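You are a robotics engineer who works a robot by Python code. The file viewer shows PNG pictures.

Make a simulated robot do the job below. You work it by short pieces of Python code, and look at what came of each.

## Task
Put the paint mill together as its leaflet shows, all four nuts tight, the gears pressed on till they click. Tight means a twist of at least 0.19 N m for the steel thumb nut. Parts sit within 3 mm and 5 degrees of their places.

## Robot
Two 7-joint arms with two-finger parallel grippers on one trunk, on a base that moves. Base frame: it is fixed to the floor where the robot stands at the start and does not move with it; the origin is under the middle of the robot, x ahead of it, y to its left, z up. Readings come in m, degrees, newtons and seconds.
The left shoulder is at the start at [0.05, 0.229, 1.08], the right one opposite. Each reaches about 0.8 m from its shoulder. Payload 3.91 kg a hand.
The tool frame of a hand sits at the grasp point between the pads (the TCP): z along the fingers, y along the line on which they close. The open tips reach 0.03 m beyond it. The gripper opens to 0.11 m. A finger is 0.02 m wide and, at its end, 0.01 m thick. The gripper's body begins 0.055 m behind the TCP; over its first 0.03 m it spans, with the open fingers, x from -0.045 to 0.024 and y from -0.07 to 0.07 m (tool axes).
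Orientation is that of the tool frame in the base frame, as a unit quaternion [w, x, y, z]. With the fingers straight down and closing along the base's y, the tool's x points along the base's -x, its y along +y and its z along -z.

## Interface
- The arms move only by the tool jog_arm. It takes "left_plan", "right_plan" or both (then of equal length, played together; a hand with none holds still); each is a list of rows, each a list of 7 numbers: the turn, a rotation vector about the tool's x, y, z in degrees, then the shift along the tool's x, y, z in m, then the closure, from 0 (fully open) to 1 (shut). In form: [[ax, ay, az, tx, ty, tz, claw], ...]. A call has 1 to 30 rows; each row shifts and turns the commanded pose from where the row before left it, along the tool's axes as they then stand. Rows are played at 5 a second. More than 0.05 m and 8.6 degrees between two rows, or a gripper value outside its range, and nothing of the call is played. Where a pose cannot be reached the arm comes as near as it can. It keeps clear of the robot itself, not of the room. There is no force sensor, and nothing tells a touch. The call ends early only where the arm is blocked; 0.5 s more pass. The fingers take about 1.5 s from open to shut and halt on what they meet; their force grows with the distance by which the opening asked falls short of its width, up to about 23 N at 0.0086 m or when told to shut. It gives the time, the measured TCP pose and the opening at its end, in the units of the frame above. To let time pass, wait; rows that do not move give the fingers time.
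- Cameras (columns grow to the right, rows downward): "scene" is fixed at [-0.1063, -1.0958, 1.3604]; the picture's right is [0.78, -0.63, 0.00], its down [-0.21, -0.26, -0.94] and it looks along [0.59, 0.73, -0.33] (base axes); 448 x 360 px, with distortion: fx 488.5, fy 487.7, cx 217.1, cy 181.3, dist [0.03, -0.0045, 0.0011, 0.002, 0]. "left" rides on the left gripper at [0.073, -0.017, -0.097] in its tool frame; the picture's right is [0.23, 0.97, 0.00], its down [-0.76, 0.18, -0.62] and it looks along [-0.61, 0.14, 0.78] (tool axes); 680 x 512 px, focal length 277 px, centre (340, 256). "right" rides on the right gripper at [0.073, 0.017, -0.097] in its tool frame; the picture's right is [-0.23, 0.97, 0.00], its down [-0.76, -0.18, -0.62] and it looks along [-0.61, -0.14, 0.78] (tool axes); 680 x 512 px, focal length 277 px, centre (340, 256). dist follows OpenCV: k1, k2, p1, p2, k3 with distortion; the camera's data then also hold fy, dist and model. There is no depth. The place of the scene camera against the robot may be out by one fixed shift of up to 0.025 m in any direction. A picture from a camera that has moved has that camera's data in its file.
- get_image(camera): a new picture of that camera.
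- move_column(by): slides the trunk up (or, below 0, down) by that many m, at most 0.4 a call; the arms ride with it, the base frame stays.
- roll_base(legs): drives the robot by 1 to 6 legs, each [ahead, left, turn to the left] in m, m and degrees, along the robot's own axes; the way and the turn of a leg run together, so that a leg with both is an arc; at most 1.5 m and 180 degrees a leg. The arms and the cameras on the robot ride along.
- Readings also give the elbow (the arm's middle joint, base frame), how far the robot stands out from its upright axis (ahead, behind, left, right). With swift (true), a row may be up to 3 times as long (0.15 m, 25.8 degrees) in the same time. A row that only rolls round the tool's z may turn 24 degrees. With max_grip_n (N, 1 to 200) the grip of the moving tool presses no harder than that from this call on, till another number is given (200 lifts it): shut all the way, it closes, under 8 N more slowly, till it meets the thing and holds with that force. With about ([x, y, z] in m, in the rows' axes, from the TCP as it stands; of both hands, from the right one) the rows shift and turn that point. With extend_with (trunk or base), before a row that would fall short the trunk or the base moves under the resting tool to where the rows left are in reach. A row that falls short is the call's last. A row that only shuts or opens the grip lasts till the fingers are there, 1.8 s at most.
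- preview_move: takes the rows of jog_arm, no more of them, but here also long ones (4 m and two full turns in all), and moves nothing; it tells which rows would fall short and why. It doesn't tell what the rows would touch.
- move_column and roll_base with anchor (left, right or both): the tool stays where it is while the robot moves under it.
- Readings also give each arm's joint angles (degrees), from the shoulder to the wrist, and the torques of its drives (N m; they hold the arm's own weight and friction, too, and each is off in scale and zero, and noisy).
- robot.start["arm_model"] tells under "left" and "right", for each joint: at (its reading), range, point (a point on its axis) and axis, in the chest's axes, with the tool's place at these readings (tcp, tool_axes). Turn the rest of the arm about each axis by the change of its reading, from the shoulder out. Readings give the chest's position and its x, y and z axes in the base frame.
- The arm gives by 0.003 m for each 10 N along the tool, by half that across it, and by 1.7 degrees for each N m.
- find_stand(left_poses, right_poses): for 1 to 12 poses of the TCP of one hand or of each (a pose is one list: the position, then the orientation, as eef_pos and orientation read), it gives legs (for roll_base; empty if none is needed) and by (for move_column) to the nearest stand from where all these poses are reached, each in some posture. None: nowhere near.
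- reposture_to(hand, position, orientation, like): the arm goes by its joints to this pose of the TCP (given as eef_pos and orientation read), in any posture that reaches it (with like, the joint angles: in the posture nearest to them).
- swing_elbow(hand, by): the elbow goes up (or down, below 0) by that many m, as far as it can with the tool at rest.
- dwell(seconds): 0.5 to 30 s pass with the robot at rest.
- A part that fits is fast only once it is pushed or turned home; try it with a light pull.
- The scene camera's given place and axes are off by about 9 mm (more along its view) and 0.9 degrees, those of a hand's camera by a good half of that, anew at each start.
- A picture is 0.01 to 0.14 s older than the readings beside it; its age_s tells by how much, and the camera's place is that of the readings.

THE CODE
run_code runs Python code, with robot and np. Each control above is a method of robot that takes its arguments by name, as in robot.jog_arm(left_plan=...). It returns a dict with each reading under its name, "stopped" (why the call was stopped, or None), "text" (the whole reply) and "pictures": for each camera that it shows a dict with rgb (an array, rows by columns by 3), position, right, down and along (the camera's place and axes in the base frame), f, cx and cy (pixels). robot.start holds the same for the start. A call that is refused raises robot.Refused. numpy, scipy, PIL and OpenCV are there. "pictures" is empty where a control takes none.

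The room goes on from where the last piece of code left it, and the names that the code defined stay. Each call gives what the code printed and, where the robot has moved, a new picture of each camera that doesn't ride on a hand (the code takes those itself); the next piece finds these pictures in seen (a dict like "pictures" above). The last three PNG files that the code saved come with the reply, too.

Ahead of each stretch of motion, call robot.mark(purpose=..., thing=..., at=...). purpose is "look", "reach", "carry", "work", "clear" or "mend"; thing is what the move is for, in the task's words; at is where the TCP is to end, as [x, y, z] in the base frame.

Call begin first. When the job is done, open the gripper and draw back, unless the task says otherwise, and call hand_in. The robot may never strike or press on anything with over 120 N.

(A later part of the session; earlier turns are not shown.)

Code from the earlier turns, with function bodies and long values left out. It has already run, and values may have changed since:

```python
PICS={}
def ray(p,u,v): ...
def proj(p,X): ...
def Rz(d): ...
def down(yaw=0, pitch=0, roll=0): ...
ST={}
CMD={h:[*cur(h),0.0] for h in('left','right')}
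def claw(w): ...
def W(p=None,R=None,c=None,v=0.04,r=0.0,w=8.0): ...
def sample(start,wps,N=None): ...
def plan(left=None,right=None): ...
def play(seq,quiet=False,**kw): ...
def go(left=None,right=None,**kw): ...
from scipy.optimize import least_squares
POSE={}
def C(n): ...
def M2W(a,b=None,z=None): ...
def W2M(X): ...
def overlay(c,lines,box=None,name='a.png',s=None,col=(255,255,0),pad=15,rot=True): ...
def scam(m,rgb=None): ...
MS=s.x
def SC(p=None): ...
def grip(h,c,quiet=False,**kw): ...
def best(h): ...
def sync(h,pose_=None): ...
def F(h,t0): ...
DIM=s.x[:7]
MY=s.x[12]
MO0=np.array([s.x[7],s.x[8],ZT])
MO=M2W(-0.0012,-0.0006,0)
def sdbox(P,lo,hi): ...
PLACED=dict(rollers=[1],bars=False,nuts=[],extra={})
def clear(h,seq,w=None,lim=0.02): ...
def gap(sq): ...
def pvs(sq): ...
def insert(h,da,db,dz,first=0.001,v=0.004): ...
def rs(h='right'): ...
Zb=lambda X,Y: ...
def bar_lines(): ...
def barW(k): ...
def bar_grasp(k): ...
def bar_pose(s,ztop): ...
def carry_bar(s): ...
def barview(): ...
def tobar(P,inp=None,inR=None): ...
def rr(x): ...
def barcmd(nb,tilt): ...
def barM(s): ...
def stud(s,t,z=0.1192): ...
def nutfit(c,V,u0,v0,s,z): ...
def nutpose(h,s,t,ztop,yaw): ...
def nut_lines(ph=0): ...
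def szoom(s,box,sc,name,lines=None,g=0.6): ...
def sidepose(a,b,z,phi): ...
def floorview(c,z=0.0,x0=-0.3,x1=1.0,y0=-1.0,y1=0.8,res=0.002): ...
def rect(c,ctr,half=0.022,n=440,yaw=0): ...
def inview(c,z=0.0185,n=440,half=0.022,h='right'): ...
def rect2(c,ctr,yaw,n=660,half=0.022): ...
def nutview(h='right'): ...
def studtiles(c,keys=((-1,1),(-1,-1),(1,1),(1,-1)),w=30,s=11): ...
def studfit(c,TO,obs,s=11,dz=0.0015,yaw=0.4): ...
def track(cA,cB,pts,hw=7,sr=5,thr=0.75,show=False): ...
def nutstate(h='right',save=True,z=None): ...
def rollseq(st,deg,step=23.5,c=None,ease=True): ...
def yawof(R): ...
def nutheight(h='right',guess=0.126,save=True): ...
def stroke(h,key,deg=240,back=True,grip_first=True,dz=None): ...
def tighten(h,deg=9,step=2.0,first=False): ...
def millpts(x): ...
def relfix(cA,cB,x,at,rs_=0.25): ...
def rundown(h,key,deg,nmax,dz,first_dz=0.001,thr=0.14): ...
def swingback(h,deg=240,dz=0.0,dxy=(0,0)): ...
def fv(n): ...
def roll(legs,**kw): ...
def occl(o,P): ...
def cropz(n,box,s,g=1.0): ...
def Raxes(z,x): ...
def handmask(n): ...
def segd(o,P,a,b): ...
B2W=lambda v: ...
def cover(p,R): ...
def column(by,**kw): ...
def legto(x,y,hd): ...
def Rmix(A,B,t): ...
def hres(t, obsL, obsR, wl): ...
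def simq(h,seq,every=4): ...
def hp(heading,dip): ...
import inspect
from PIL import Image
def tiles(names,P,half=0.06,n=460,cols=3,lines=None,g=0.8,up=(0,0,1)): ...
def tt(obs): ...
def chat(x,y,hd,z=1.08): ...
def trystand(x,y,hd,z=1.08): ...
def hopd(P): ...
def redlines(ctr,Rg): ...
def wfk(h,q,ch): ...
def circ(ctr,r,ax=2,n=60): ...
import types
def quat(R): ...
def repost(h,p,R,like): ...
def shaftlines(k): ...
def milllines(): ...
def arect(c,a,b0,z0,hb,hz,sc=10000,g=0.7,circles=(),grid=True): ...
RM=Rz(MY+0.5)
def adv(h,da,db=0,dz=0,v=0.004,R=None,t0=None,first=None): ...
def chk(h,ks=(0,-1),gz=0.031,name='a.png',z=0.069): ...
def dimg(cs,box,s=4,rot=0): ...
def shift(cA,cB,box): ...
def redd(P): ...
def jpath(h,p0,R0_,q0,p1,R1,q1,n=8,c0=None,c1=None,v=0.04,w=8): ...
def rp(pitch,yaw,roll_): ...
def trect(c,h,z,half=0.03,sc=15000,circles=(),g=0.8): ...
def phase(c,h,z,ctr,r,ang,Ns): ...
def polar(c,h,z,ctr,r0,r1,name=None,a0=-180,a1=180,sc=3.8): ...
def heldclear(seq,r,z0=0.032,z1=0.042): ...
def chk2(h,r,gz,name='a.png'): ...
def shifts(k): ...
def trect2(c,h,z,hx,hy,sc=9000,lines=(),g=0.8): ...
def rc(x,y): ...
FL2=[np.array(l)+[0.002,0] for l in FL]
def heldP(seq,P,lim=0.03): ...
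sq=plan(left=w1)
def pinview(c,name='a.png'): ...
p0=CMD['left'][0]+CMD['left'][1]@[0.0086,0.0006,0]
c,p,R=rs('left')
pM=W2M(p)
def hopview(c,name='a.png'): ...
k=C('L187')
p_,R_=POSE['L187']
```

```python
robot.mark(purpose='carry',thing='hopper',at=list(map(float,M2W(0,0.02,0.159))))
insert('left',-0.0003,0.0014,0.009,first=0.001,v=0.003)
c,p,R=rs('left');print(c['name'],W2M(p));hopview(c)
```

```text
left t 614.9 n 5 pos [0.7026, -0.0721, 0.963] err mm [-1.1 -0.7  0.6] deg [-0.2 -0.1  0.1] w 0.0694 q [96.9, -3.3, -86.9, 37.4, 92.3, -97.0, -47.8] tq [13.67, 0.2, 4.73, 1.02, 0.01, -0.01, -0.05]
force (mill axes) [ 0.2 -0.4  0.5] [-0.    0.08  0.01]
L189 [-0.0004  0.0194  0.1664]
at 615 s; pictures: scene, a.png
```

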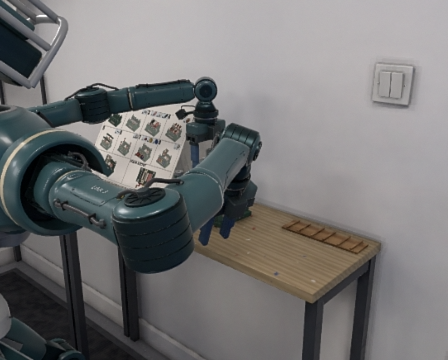

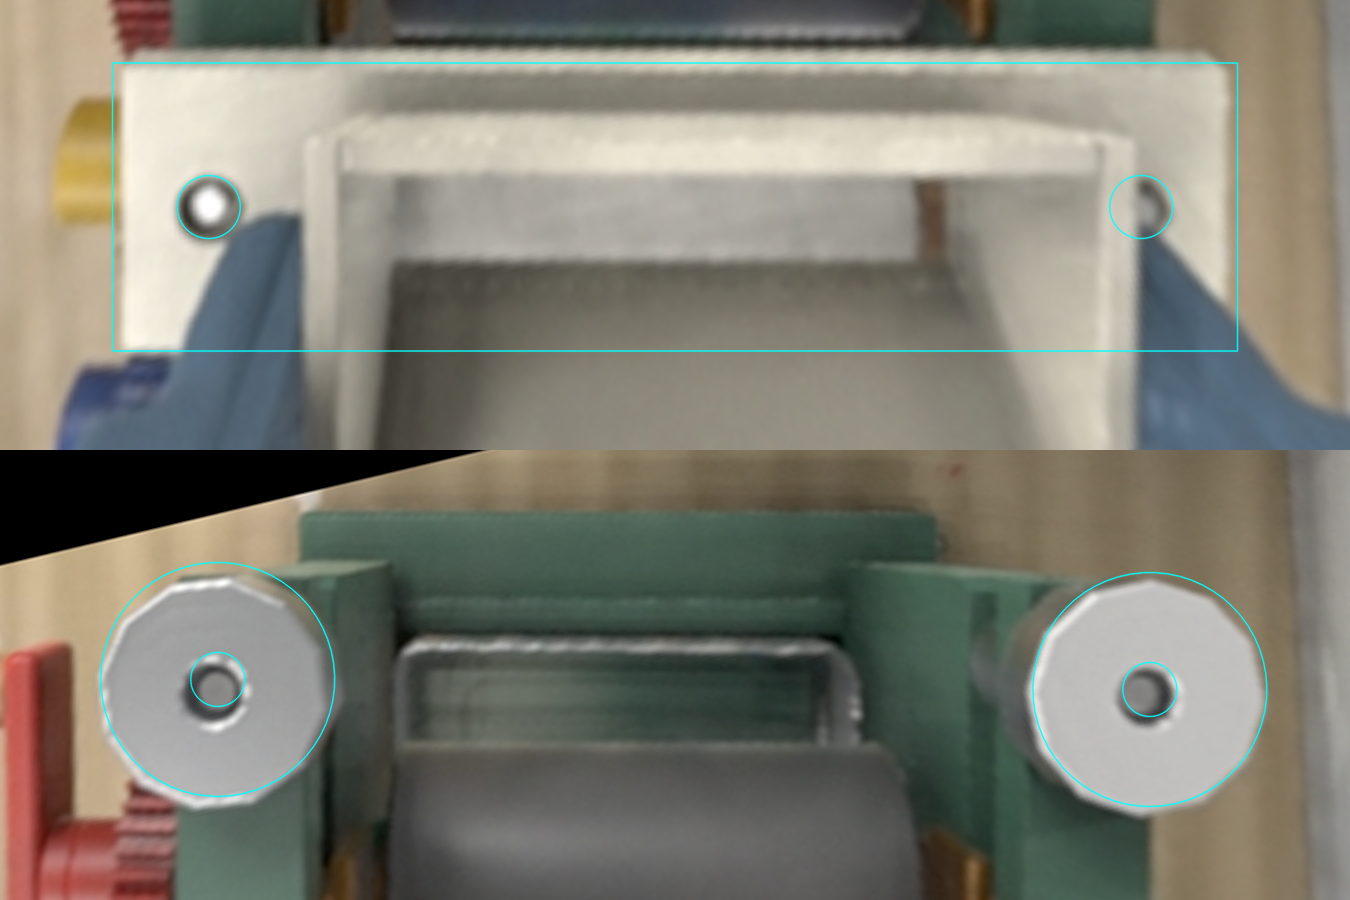

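```python
tqH=np.array(ST['left_joint torques'])
adv('left',0,0,-0.009,v=0.003,t0=tqH)
f=RM.T@F('left',tqH)[0]
if f[2]>-6: adv('left',0,0,-0.002,v=0.002,t0=tqH)
c,p,R=rs('left');print(c['name'],W2M(p));hopview(c)
```

```text
left t 615.8 n 4 pos [0.7041, -0.0721, 0.9572] err mm [ 0.4 -0.7  3.8] deg [-0.4 -0.1  0.1] w 0.0694 q [96.2, -3.1, -87.0, 37.7, 91.9, -96.4, -47.6] tq [11.07, -0.58, 3.52, 0.45, -0.01, -0.14, -0.15]
force (mill axes) [ 1.1 -0.5 -4.8] [ 0.2   0.26 -0.09] TCP [0.0002 0.0193 0.1605] cmd [0.0002 0.02   0.1565]
left t 616.2 n 1 pos [0.704, -0.0721, 0.9571] err mm [ 0.3 -0.7  5.7] deg [-0.3 -0.2  0.1] w 0.0701 q [96.1, -3.1, -86.9, 37.8, 91.8, -96.3, -47.6] tq [9.13, -0.56, 3.11, 0.81, 0.08, 0.04, -0.04]
force (mill axes) [ 0.8 -0.9 -8.4] [0.08 0.14 0.01] TCP [0.0001 0.0193 0.1604] cmd [0.0002 0.02   0.1545]
L190 [0.0001 0.0193 0.1604]
at 616 s; pictures: scene, a.png
```

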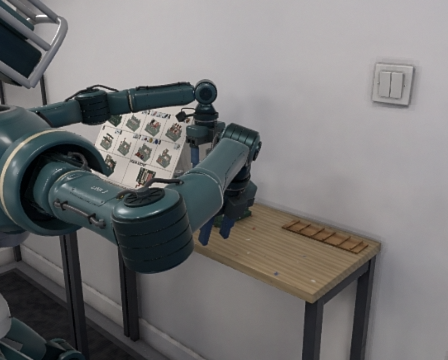

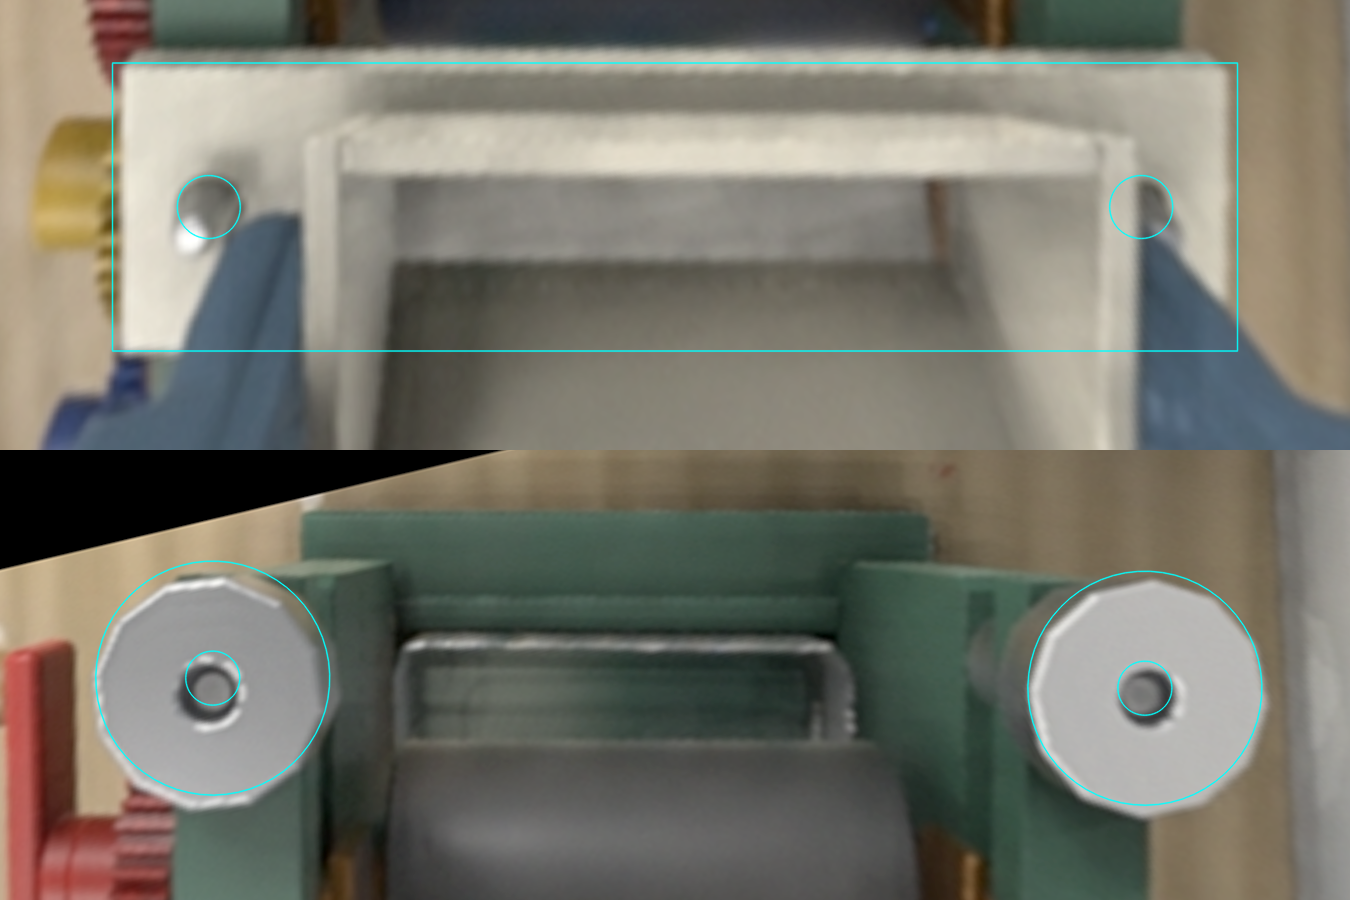

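```python
robot.mark(purpose='clear',thing='hopper',at=list(map(float,M2W(0,0.02,0.205))))
go(left=[W(CMD['left'][0]+[0,0,0.0055],v=0.004)],quiet=True)
grip('left',claw(0.083))
go(left=[W(CMD['left'][0]+[0,0,0.042],v=0.02)])
c,p,R=rs('left');Image.fromarray(c['rgb']).resize((1360,1024),Image.BICUBIC).save('l.png');pM=W2M(p);print(c['name'],pM);cTop=c
Image.fromarray(trect2(c,'left',pM[2]-0.1135,0.05,0.075,lines=FL2)).save('a.png')
def hopM(P):
    M=W2M(P);return np.minimum(sdbox(M,[-.0345,.021-.025,.11],[.0345,.021+.025,.151]),sdbox(M,[-.062,.005,.106],[.062,.037,.114]))
PLACED['extra']['hopM']=hopM
print(ST['right_joint angles'],CMD['right'][0],CMD['right'][1].round(2),MO0)
```

```text
left t 617.5 n 1 pos [0.7046, -0.0715, 0.958] err mm [ 0.9 -0.1  1.1] deg [-0.2 -0.1  0.1] w 0.0834 q [96.2, -3.2, -86.8, 37.6, 91.7, -96.5, -47.7] tq [13.24, -0.74, 4.42, 0.38, 0.11, -0.08, -0.07]
left t 618.7 n 4 pos [0.7056, -0.0713, 0.999] err mm [1.9 0.1 0.1] deg [-0.2  0.1  0. ] w 0.0834 q [100.0, -5.6, -84.7, 32.2, 92.0, -100.7, -50.4] tq [13.58, -0.42, 4.21, 0.18, 0.03, -0.06, -0.13]
L191 [0.0005 0.0208 0.2025]
[60.0, 100.7, -50.1, 126.8, -63.2, 83.8, -55.0] [ 0.4305 -0.4482  0.9607] [[ 0.05  1.    0.01]
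 [ 0.94 -0.05  0.34]
 [ 0.34 -0.01 -0.94]] [ 0.7493 -0.0523  0.7969]
at 619 s; pictures: scene, l.png, a.png
```

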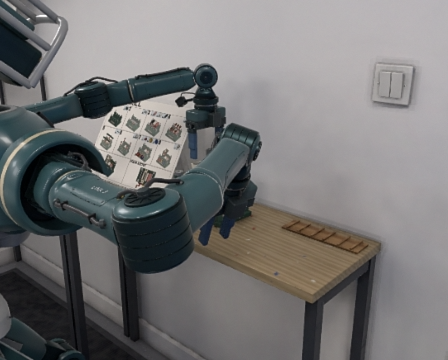

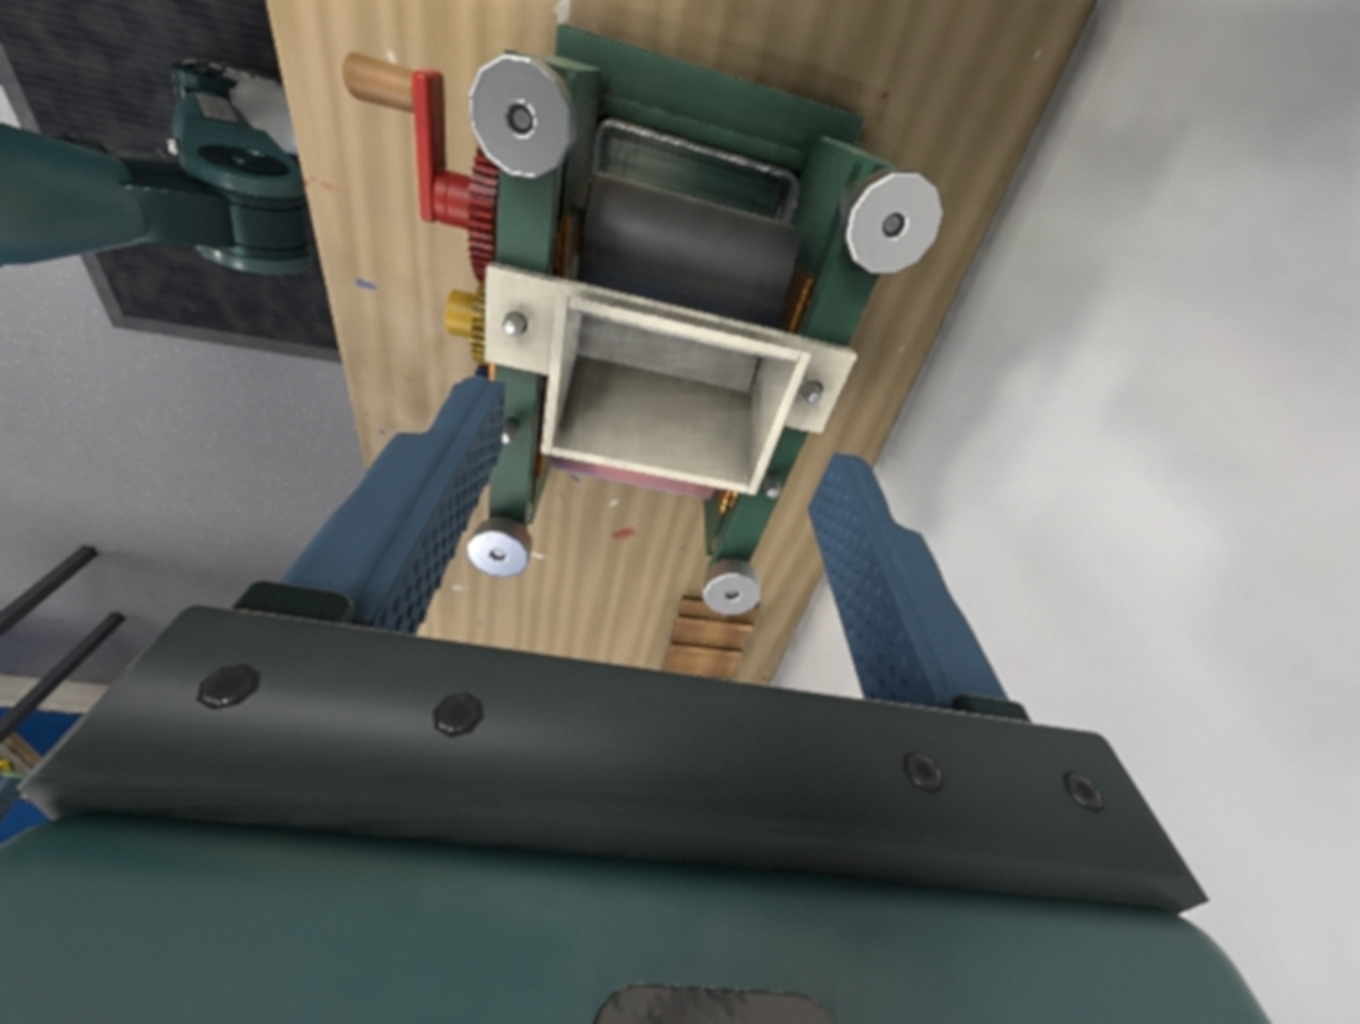

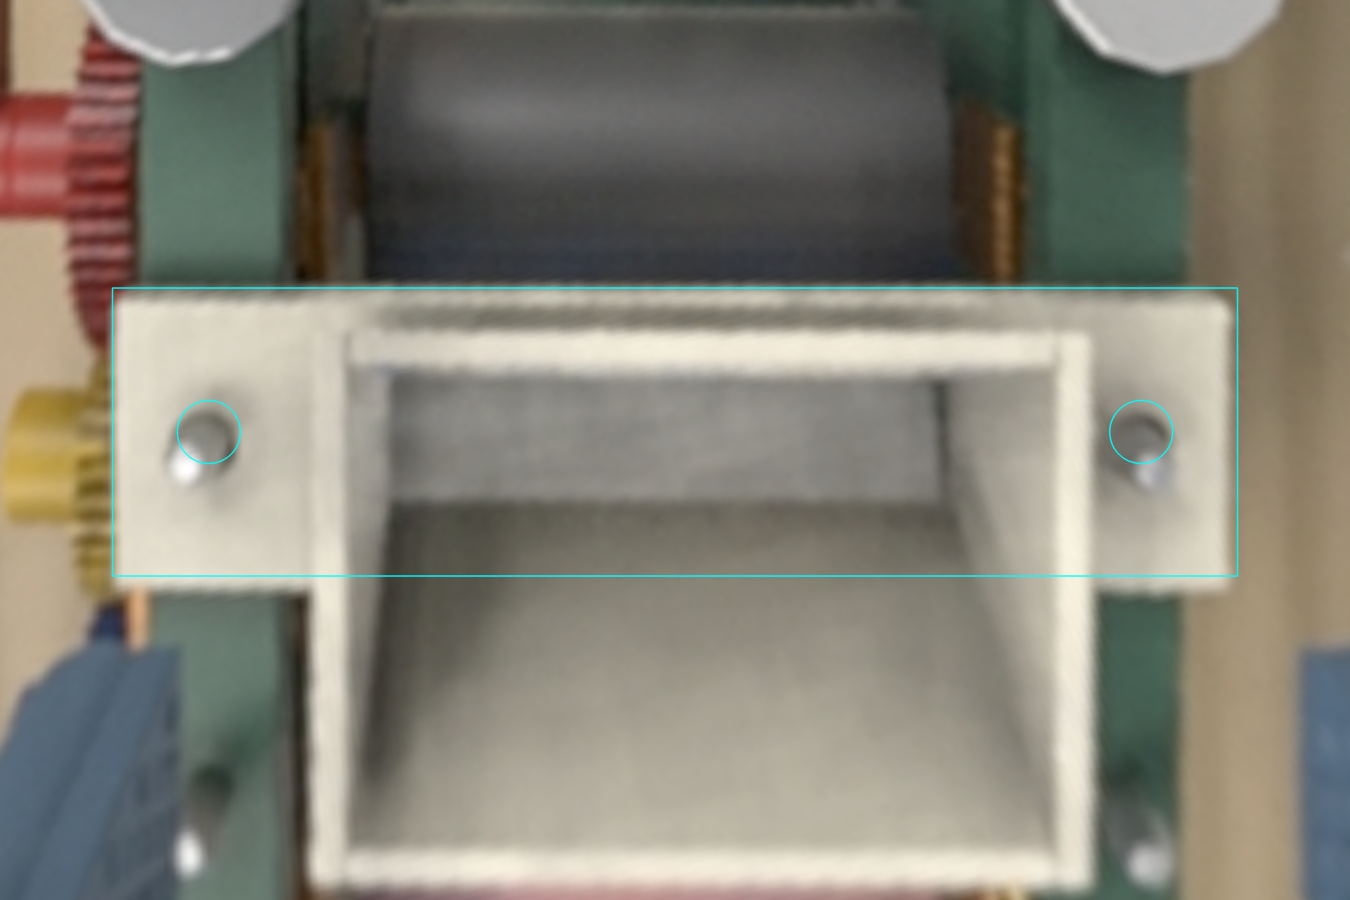

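```python
RP=rp(42,8,-90);print(RP.round(2))
ct=np.array([0,0.010,0.030]);pc=M2W(-0.060,-0.078,0.036)-RP@ct;dP=Rz(MY+9)@[1,0,0]
print('TCP at contact',pc,W2M(pc))
wR=[W(pc-0.075*dP+[0,-0.035,0.045],Rmix(CMD['right'][1],RP,0.85),1.0,v=0.045,r=0.03),W(pc-0.025*dP,RP,1.0,v=0.03,r=0.008),W(pc-0.008*dP,v=0.012)]
LREST=np.array([0.43,0.20,1.0])
wL=[W(CMD['left'][0]+[-0.05,0.025,0.012],v=0.04,r=0.03),W(LREST,down(262),claw(0.083),v=0.05)]
sq=plan(left=wL,right=wR);clear('left',sq['left'],lim=0.03);clear('right',sq['right'],lim=0.03);gap(sq);simq('right',sq['right'],4);simq('left',sq['left'],4)
pvs(sq)
s2=sample(sq['right'][-1],[W(pc+0.075*dP,v=0.01)]);pvs({'right':sq['right']+s2})
clear('right',[(pc,RP,1.0)],lim=0.03)
```

```text
[[-0.21  0.65  0.73]
 [ 0.98  0.14  0.16]
 [ 0.    0.74 -0.67]]
TCP at contact [ 0.6226 -0.1798  0.8456] [-0.0887 -0.082   0.0486]
left 11 {'finger/hopM': (0.0244, 0)}
right 11 {'finger/table': (0.0211, 10), 'finger/frame': (0.0067, 10), 'finger/bluM': (0.0095, 10), 'finger/roller': (0.0258, 10), 'finger/tray': (0.0251, 10)}
hand gap 0.196
right [ 60.  98. -50. 130. -68.  81. -51.] [ 0.08 -0.67  1.1 ] 
right [  58.   61.  -58.  139. -124.   84.  -22.] [ 0.25 -0.64  1.  ] 
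right [  55.   38.  -73.  123. -160.   82.  -20.] [ 0.32 -0.56  0.94] 
right [  56.   37.  -73.  119. -160.   80.  -22.] [ 0.33 -0.55  0.94] 
left [ 100.    0.  -84.   44.   93. -101.  -45.] [0.46 0.05 1.13] 
left [  99.   31.  -80.   92.   98. -104.  -31.] [0.44 0.21 1.12] 
left [  97.   61.  -76.  119.  103. -106.  -39.] [0.35 0.34 1.1 ] 
left [  97.   73.  -74.  125.  105. -107.  -47.] [0.29 0.37 1.1 ] 
every row is in reach
every row is in reach
right 1 {'finger/table': (0.0211, 0), 'finger/frame': (-0.0011, 0), 'finger/stud': (0.0268, 0), 'finger/tray': (0.0171, 0), 'finger/roller': (0.0238, 0), 'finger/bluM': (0.0051, 0), 'body/nut': (0.0252, 0)}
at 619 s; pictures: scene
```

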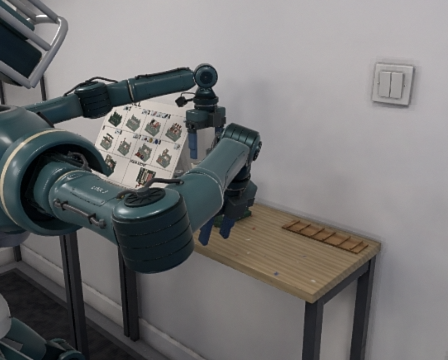

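```python
RP=rp(42,10,-90)
pc=M2W(-0.0605,-0.080,0.031)-RP@ct
wR=[W(pc-0.075*dP+[0,-0.035,0.045],Rmix(CMD['right'][1],RP,0.85),1.0,v=0.045,r=0.03),W(pc-0.025*dP,RP,1.0,v=0.03,r=0.008),W(pc-0.010*dP,v=0.012)]
sq=plan(left=wL,right=wR);clear('right',sq['right'],lim=0.03);clear('right',[(pc,RP,1.0)],lim=0.03)
if pvs(sq):
    robot.mark(purpose='reach',thing='paint mill frame',at=list(map(float,pc)))
    play(sq)
c,p,R=rs('right');print(c['name'],W2M(p),W2M(p+R@ct));cP0=c
Image.fromarray(c['rgb']).resize((1360,1024),Image.BICUBIC).rotate(90,expand=True).save('r.png')
overlay(c,milllines()+[M2W(np.array([[-.060,-.089,0.022],[-.060,-.089,0.0855],[-.060,.089,0.0855]])),np.array([p+R@[x,0.01,0.03] for x in(-.01,.01)])],box=(100,0,560,330),name='a.png',rot=False)
```

```text
right 11 {'finger/table': (0.0161, 10), 'finger/frame': (0.0092, 10), 'finger/bluM': (0.015, 10), 'finger/tray': (0.0279, 10)}
right 1 {'finger/table': (0.0161, 0), 'finger/frame': (-0.0007, 0), 'finger/tray': (0.018, 0), 'finger/roller': (0.0278, 0), 'finger/bluM': (0.0098, 0), 'body/nut': (0.0248, 0)}
every row is in reach
left t 622.0 n 11 pos [0.43, 0.1998, 0.9998] err mm [ 0.  -0.2 -0.2] deg [ 0.1 -0.3  0.1] w 0.0834 q [96.9, 73.3, -73.9, 125.3, 105.0, -107.0, -46.9] tq [6.28, -2.43, 5.76, -1.26, 0.06, -0.03, -0.07]
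right t 622.0 n 11 pos [0.6132, -0.1871, 0.8391] err mm [ 0.5 -2.  -1.5] deg [ 0.3 -0.1 -0.1] w 0.0 q [53.4, 38.0, -71.3, 119.0, -160.5, 76.8, -24.3] tq [11.66, 1.59, 5.8, 2.96, -0.6, -0.46, -0.07]
R192 [-0.099  -0.088   0.0419] [-0.0704 -0.083   0.0292]
a.png raw u = 559.5 - X/3 ; v = 329.5 - Y/3
at 622 s; pictures: scene, r.png, a.png
```

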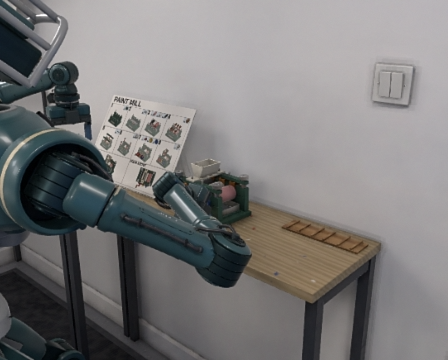

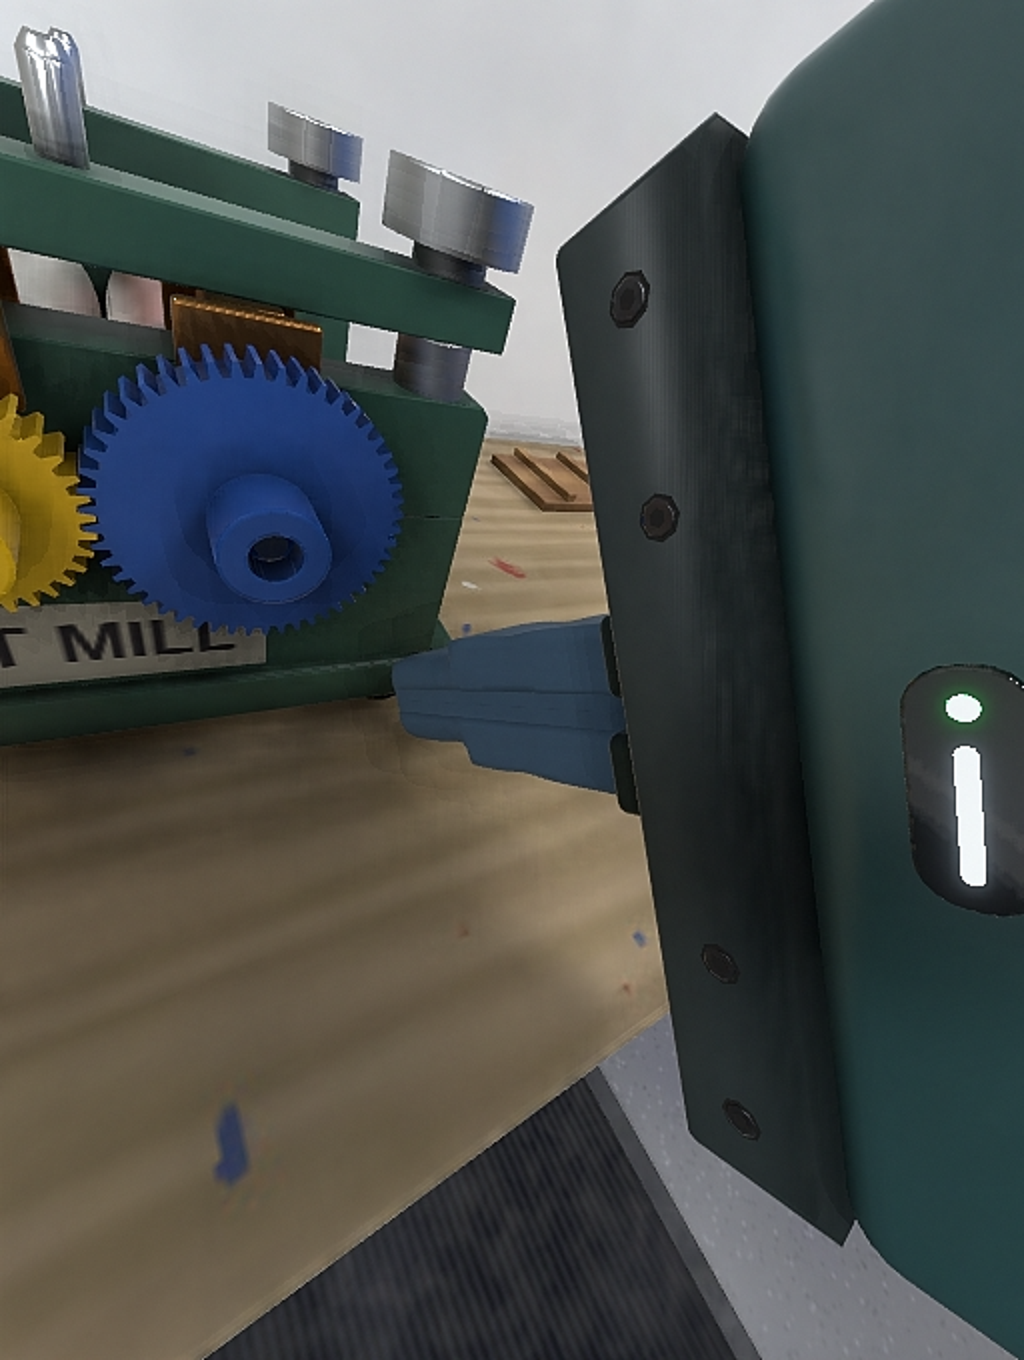

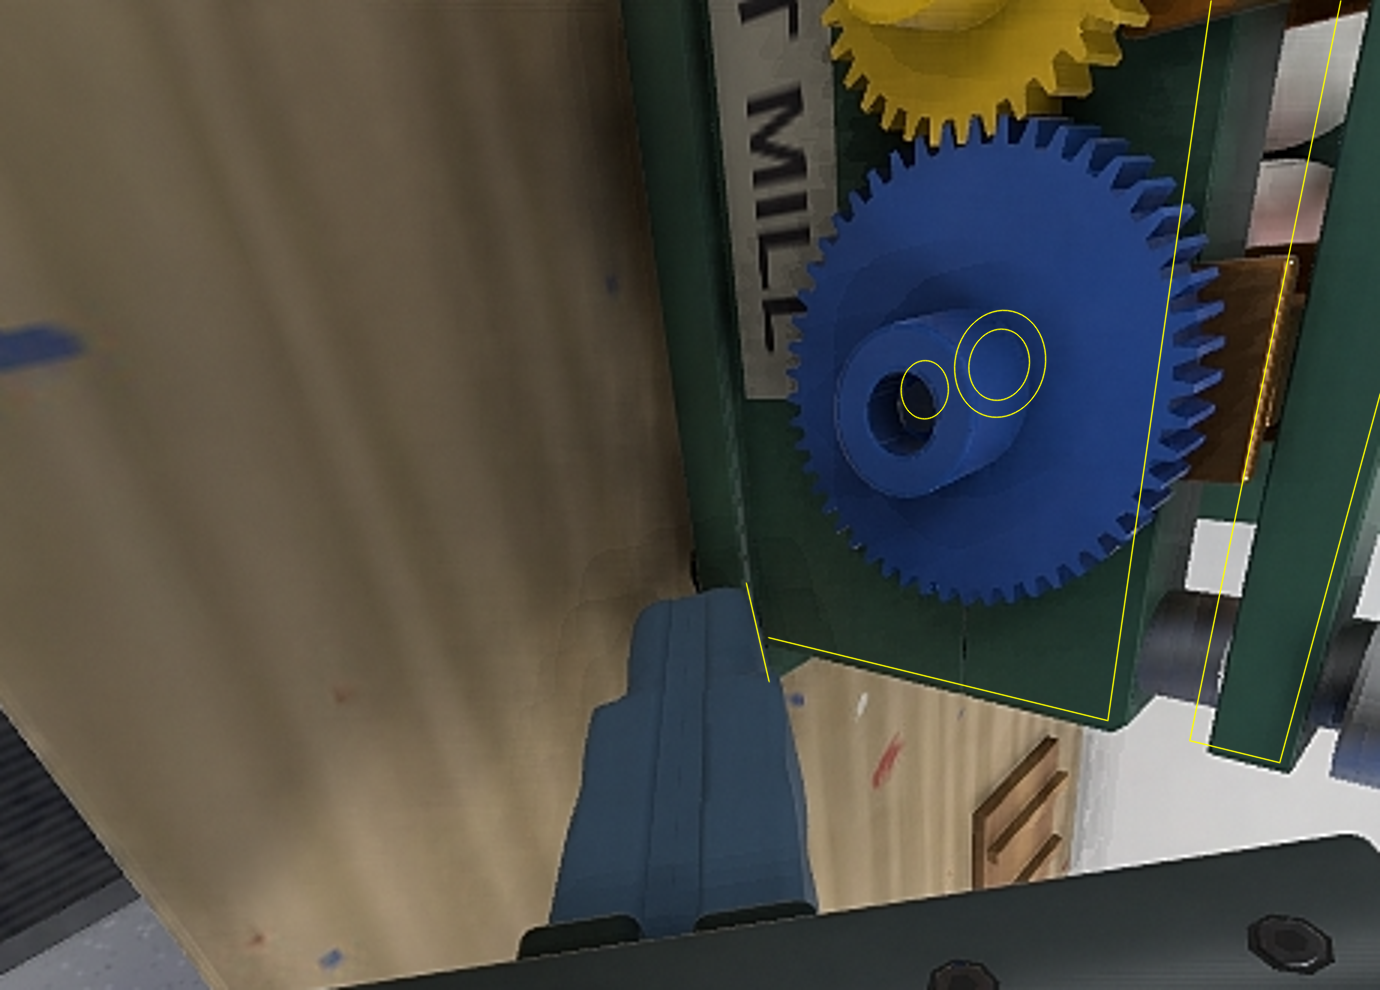

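```python
robot.mark(purpose='work',thing='paint mill frame',at=list(map(float,pc+0.06*dP)))
tqP=np.array(ST['right_joint torques']);pP0=best('right')[0]
def pushstep(d,dz=0.0,v=0.005):
    go(right=[W(CMD['right'][0]+d*dP+[0,0,dz],v=v)])
    f=F('right',tqP);p=best('right')[0];print('force',(RM.T@f[0]).round(1),'moved',((p-pP0)@RM*1000).round(1),'cmd',((CMD['right'][0]-pP0)@RM*1000).round(1));return np.linalg.norm(f[0])
pushstep(0.026,0.002)
c,p,R=rs('right');Image.fromarray(c['rgb']).resize((1020,768),Image.BICUBIC).rotate(90,expand=True).save('r.png')
```

```text
right t 623.8 n 7 pos [0.623, -0.1813, 0.8404] err mm [-15.   -2.2  -2.2] deg [-0.1  1.4 -0.2] w 0.0 q [54.9, 36.4, -70.9, 115.7, -157.4, 76.6, -26.0] tq [20.18, 1.01, 11.84, -3.53, -4.58, -3.07, -0.35]
force [36.2  8.5 -1. ] moved [10.7  4.   1.8] cmd [25.8  5.3  3.8]
at 624 s; pictures: scene, r.png
```

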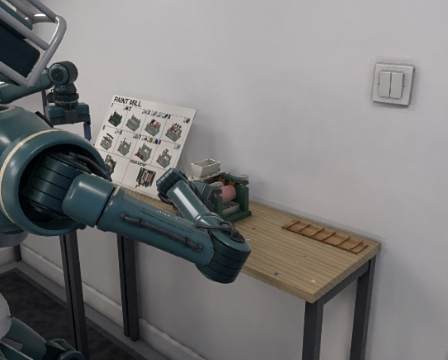

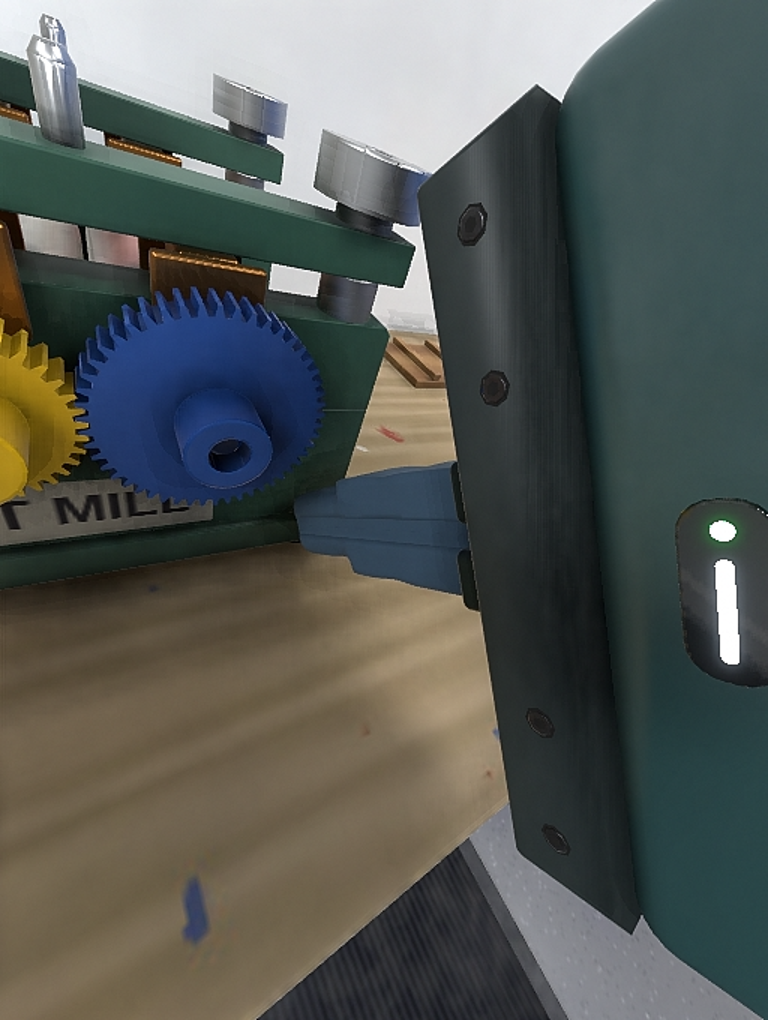

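```python
f=pushstep(0.008,v=0.004)
if f<55: f=pushstep(0.008,v=0.004)
c,p,R=rs('right');Image.fromarray(c['rgb']).resize((1020,768),Image.BICUBIC).rotate(90,expand=True).save('r.png')
```

```text
right t 624.6 n 2 pos [0.6335, -0.1831, 0.8411] err mm [-12.3  -5.8  -1.5] deg [-0.8  1.4 -0.7] w 0.0 q [55.6, 35.6, -70.8, 113.7, -157.1, 76.6, -26.7] tq [20.21, -2.64, 11.7, -0.11, -4.03, -4.06, -0.26]
force [30.5 13.7  2.3] moved [19.4  1.8  2. ] cmd [33.7  6.5  3.8]
right t 625.5 n 2 pos [0.6419, -0.1834, 0.8415] err mm [-11.7  -7.9  -1.1] deg [-0.9  1.4 -1.1] w 0.0 q [56.2, 35.0, -70.6, 111.8, -156.7, 75.9, -27.4] tq [19.92, -3.82, 11.5, 0.42, -3.67, -4.93, -0.34]
force [32.5 16.   1.2] moved [28.5  1.1  1.8] cmd [41.6  7.6  3.8]
at 625 s; pictures: scene, r.png
```

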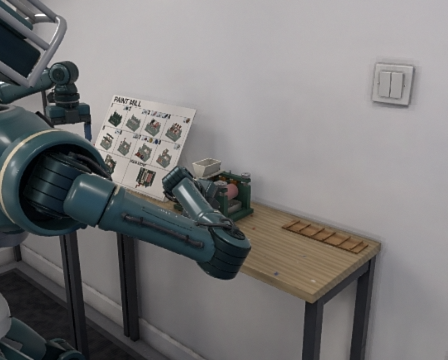

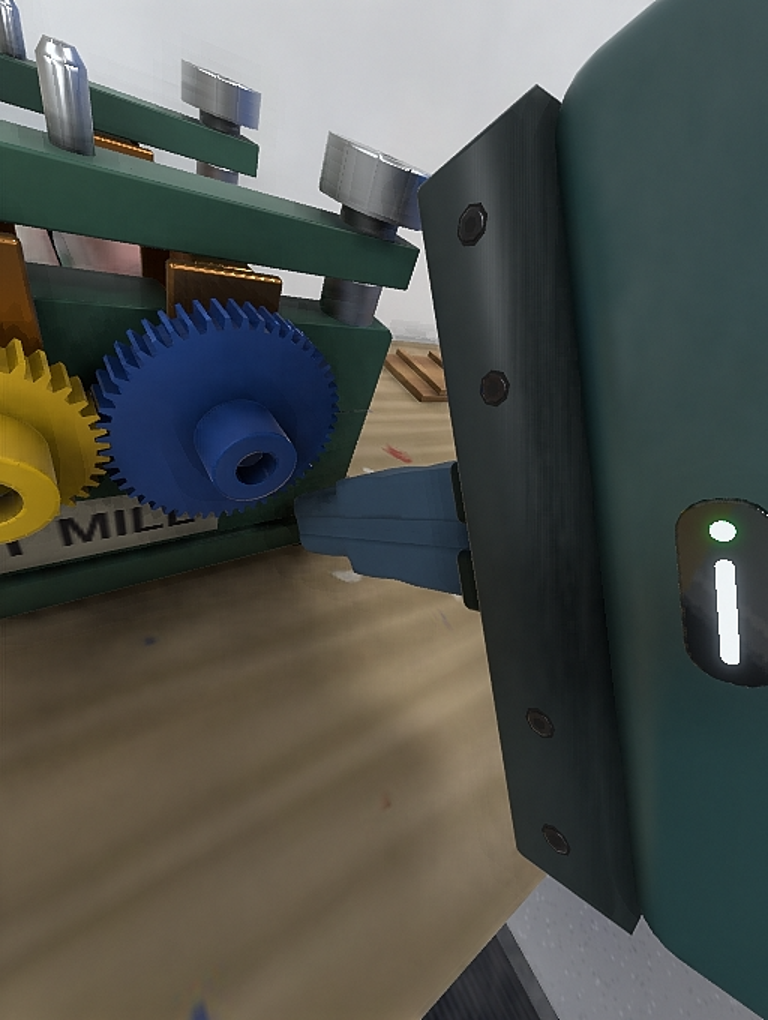

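```python
dP=Rz(MY+20)@[1,0,0]
f=pushstep(0.03,v=0.006)
c,p,R=rs('right');print(c['name']);Image.fromarray(c['rgb']).resize((1020,768),Image.BICUBIC).rotate(90,expand=True).save('r.png')
s=SC('S_end') if False else None
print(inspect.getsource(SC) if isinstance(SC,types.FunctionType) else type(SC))
```

```text
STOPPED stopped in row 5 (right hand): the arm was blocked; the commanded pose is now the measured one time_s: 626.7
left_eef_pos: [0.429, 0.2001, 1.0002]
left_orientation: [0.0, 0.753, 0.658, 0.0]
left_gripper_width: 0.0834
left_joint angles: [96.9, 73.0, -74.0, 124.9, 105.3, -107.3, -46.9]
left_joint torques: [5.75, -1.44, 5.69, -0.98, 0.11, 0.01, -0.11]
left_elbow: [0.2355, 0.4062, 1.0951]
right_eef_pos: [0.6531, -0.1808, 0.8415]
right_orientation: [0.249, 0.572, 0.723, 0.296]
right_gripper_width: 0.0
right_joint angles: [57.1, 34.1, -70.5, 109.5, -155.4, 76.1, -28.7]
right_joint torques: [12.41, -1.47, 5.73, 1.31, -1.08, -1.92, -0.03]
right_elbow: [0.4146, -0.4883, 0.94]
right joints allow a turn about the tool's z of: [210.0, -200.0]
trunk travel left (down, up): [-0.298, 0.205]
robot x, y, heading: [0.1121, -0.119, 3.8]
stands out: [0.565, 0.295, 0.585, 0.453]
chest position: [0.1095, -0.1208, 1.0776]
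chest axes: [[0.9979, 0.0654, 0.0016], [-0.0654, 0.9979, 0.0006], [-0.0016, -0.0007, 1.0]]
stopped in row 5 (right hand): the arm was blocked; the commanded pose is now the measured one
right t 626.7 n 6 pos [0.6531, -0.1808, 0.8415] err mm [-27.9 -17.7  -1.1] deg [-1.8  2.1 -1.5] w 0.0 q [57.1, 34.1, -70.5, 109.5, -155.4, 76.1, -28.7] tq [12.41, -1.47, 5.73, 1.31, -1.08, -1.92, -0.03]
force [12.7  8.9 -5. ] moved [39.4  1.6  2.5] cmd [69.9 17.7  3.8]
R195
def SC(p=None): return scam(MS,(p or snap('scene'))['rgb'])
at 627 s; pictures: scene, r.png
```

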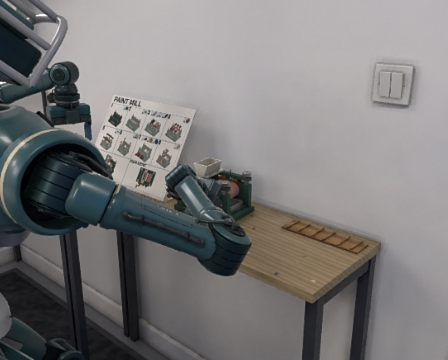

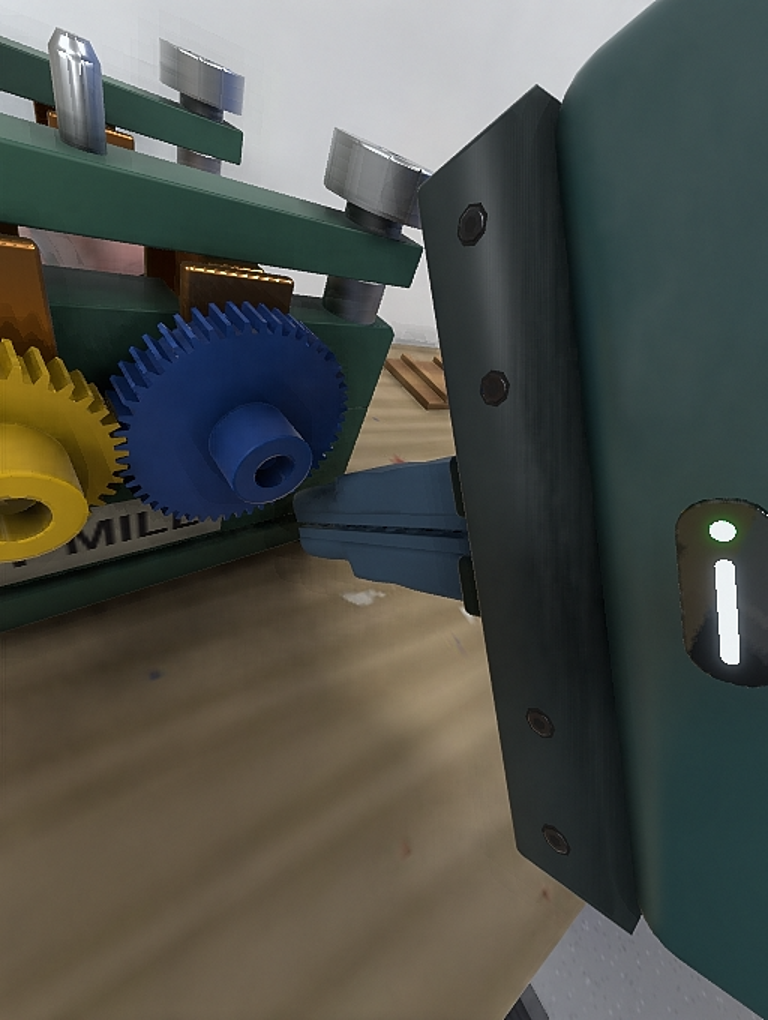

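```python
sync('right')
def raw(X,Y,s): return (680-Y/s-0.5,X/s-0.5)
def ona(c,u,v,a):
    o,d=ray(c,u,v);o=W2M(o);d=d@Rz(MY);return o+d*(a-o[0])/d[0]
A0=[((275,556),-0.083),((46,33),-0.0518),((515,300),-0.060),((502,352),-0.060),((360,203),0.044),((487,415),-0.060)]
MP=np.array([ona(C('R192'),*raw(*u,2),a) for u,a in A0]);print(MP.round(4))
def fitmill(c,U,MP):
    fn=lambda x:(proj(c,MP@Rz(MY+x[2]).T+MO+[x[0],x[1],x[3]])-U).ravel()
    r=least_squares(fn,[0.02,0.005,8,0],x_scale=[.001,.001,1,.001]);ctr=MO+[r.x[0],r.x[1],0]
    print('centre',ctr.round(4),'yaw %.1f'%(MY+0.5+r.x[2]),'dz %.4f'%r.x[3],'res',np.abs(r.fun).max().round(1),'from start %.4f'%np.linalg.norm((ctr-MO0)[:2]),(MO0-ctr).round(4));return ctr,MY+r.x[2]
U=np.array([raw(*u,1.5) for u in[(272,472),(70,33),(421,248),(411,286),(243,134),(392,335)]])
ctr,yw=fitmill(c,U,MP)
print('finger tip in mill axes',((p+R@ct-ctr)@Rz(yw)).round(4),ST['right_gripper_width'])
```

```text
[[-0.083  -0.0441  0.0669]
 [-0.0518 -0.0231  0.1203]
 [-0.06   -0.09    0.1081]
 [-0.06   -0.09    0.0992]
 [ 0.044  -0.0904  0.1078]
 [-0.06   -0.0902  0.087 ]]
centre [ 0.718  -0.083   0.7969] yaw 14.4 dz 0.0005 res 2.9 from start 0.0438 [0.0312 0.0307 0.    ]
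finger tip in mill axes [-0.0595 -0.0808  0.0305] 0.0
at 627 s; pictures: none, as the robot has not moved
```

```python
robot.mark(purpose='work',thing='paint mill frame',at=list(map(float,CMD['right'][0]+0.027*(Rz(32)@[1,0,0]))))
def pushto(d,hd,dyaw,v=0.003):
    p0,R0_,_=CMD['right'];tip=p0+R0_@ct+d*(Rz(hd)@[1,0,0]);R1=Rz(dyaw)@R0_
    r=go(right=[W(tip-R1@ct,R1,v=v)])
    if r['stopped']: sync('right')
    f=F('right',tqP);p=best('right')[0];print('force',(RM.T@f[0]).round(1),'moved',((p-pP0)@RM*1000).round(1));return r['stopped'],np.linalg.norm(f[0])
s_,f=pushto(0.021,36,3)
if not s_ and f<55: s_,f=pushto(0.009,32,3)
c,p,R=rs('right');print(c['name']);Image.fromarray(c['rgb']).resize((1020,768),Image.BICUBIC).rotate(90,expand=True).save('r.png')
```

```text
right t 628.7 n 8 pos [0.6602, -0.181, 0.8426] err mm [ -9.1 -10.2   1.3] deg [-1.   0.9 -0.9] w 0.0 q [58.6, 33.2, -70.6, 106.7, -152.5, 74.6, -32.3] tq [17.38, -8.94, 8.8, -0.23, -2.62, -6.88, -0.05]
force [42.8 28.6 -8.9] moved [47.8  1.6  3.6]
STOPPED stopped in row 4 (right hand): the arm was blocked; the commanded pose is now the measured one time_s: 629.7
left_eef_pos: [0.4284, 0.1996, 1.0004]
left_orientation: [0.0, 0.753, 0.658, 0.0]
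left_gripper_width: 0.0834
left_joint angles: [96.9, 73.0, -73.9, 124.9, 105.3, -107.3, -46.9]
left_joint torques: [6.14, -1.99, 5.7, -1.12, 0.1, -0.05, -0.07]
left_elbow: [0.2328, 0.4082, 1.0974]
right_eef_pos: [0.6653, -0.1806, 0.8429]
right_orientation: [0.24, 0.552, 0.745, 0.287]
right_gripper_width: 0.0
right_joint angles: [59.0, 33.7, -70.6, 106.5, -151.5, 74.0, -33.7]
right_joint torques: [13.39, -1.74, 6.4, 1.43, -1.19, -1.89, -0.02]
right_elbow: [0.4199, -0.4862, 0.944]
right joints allow a turn about the tool's z of: [230.0, -190.0]
trunk travel left (down, up): [-0.298, 0.205]
robot x, y, heading: [0.1121, -0.1189, 3.9]
stands out: [0.576, 0.295, 0.584, 0.451]
chest position: [0.1106, -0.1204, 1.0786]
chest axes: [[0.9978, 0.0656, 0.0017], [-0.0656, 0.9978, 0.0006], [-0.0016, -0.0007, 1.0]]
stopped in row 4 (right hand): the arm was blocked; the commanded pose is now the measured one
right t 629.7 n 4 pos [0.6653, -0.1806, 0.8429] err mm [-12.  -13.2   1.6] deg [-1.6  1.2 -2.8] w 0.0 q [59.0, 33.7, -70.6, 106.5, -151.5, 74.0, -33.7] tq [13.39, -1.74, 6.4, 1.43, -1.19, -1.89, -0.02]
force [13.2  9.1 -2.9] moved [51.6  2.1  3.7]
R196
at 630 s; pictures: scene, r.png
```

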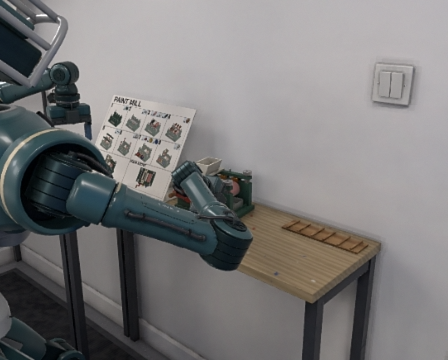

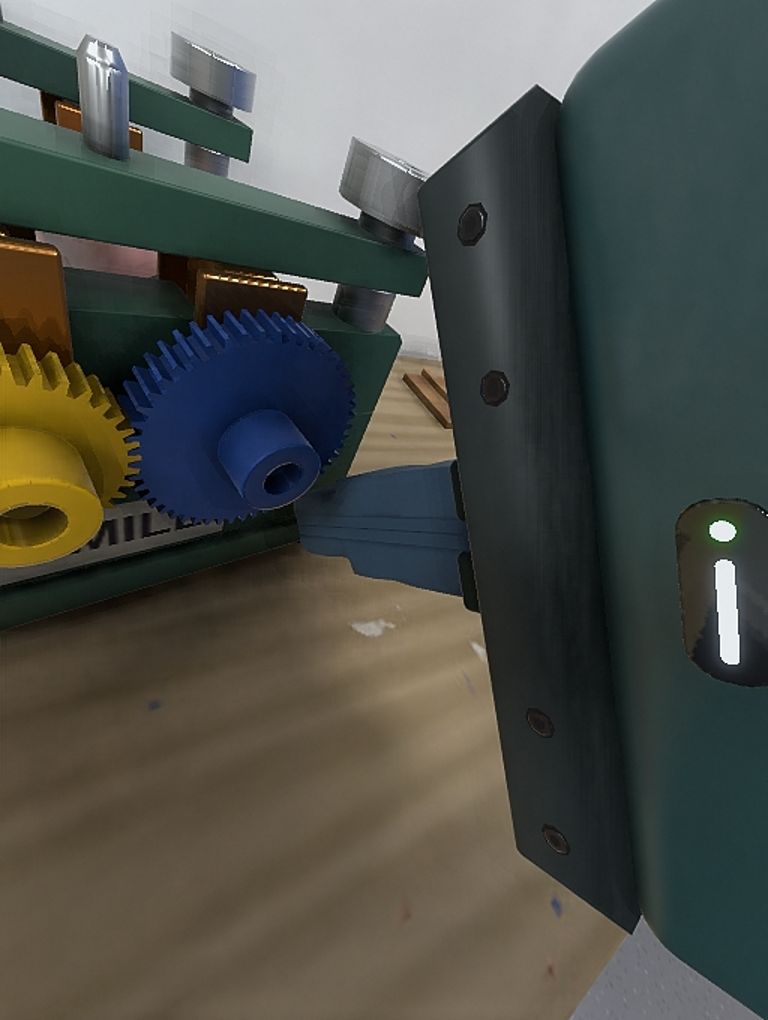

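```python
U=np.array([raw(*u,1.5) for u in[(285,478),(101,38),(428,257),(419,296),(253,131),(401,338)]])
ctr,yw=fitmill(c,U,MP)
print('finger tip in mill axes',((p+R@ct-ctr)@Rz(yw)).round(4))
s=SC()
def lines_at(ctr,yw):
    L=[circ([s_*DIM[0],t*DIM[1],0.1215],0.013) for s_ in(-1,1) for t in(-1,1)]+[np.array([[-.061,-.1,.02],[.061,-.1,.02],[.061,.1,.02]]),np.array([[-.0345,-.004,.15],[.0345,-.004,.15],[.0345,.046,.15],[-.0345,.046,.15],[-.0345,-.004,.15]])]
    return [l@Rz(yw).T+ctr for l in L]
szoom(s,(160,140,280,240),9,'a.png',lines_at(ctr,yw))
s0=scam(MS,PICS['S0']['rgb']);szoom(s0,(160,140,280,240),9,'b.png',lines_at(MO0,16.8))
```

```text
centre [ 0.7239 -0.0791  0.7969] yaw 18.0 dz 0.0004 res 4.8 from start 0.0369 [0.0253 0.0268 0.    ]
finger tip in mill axes [-0.0595 -0.0798  0.0309]
a.png u=159.5+X/9 v=139.5+Y/9
b.png u=159.5+X/9 v=139.5+Y/9
at 630 s; pictures: a.png, b.png
```

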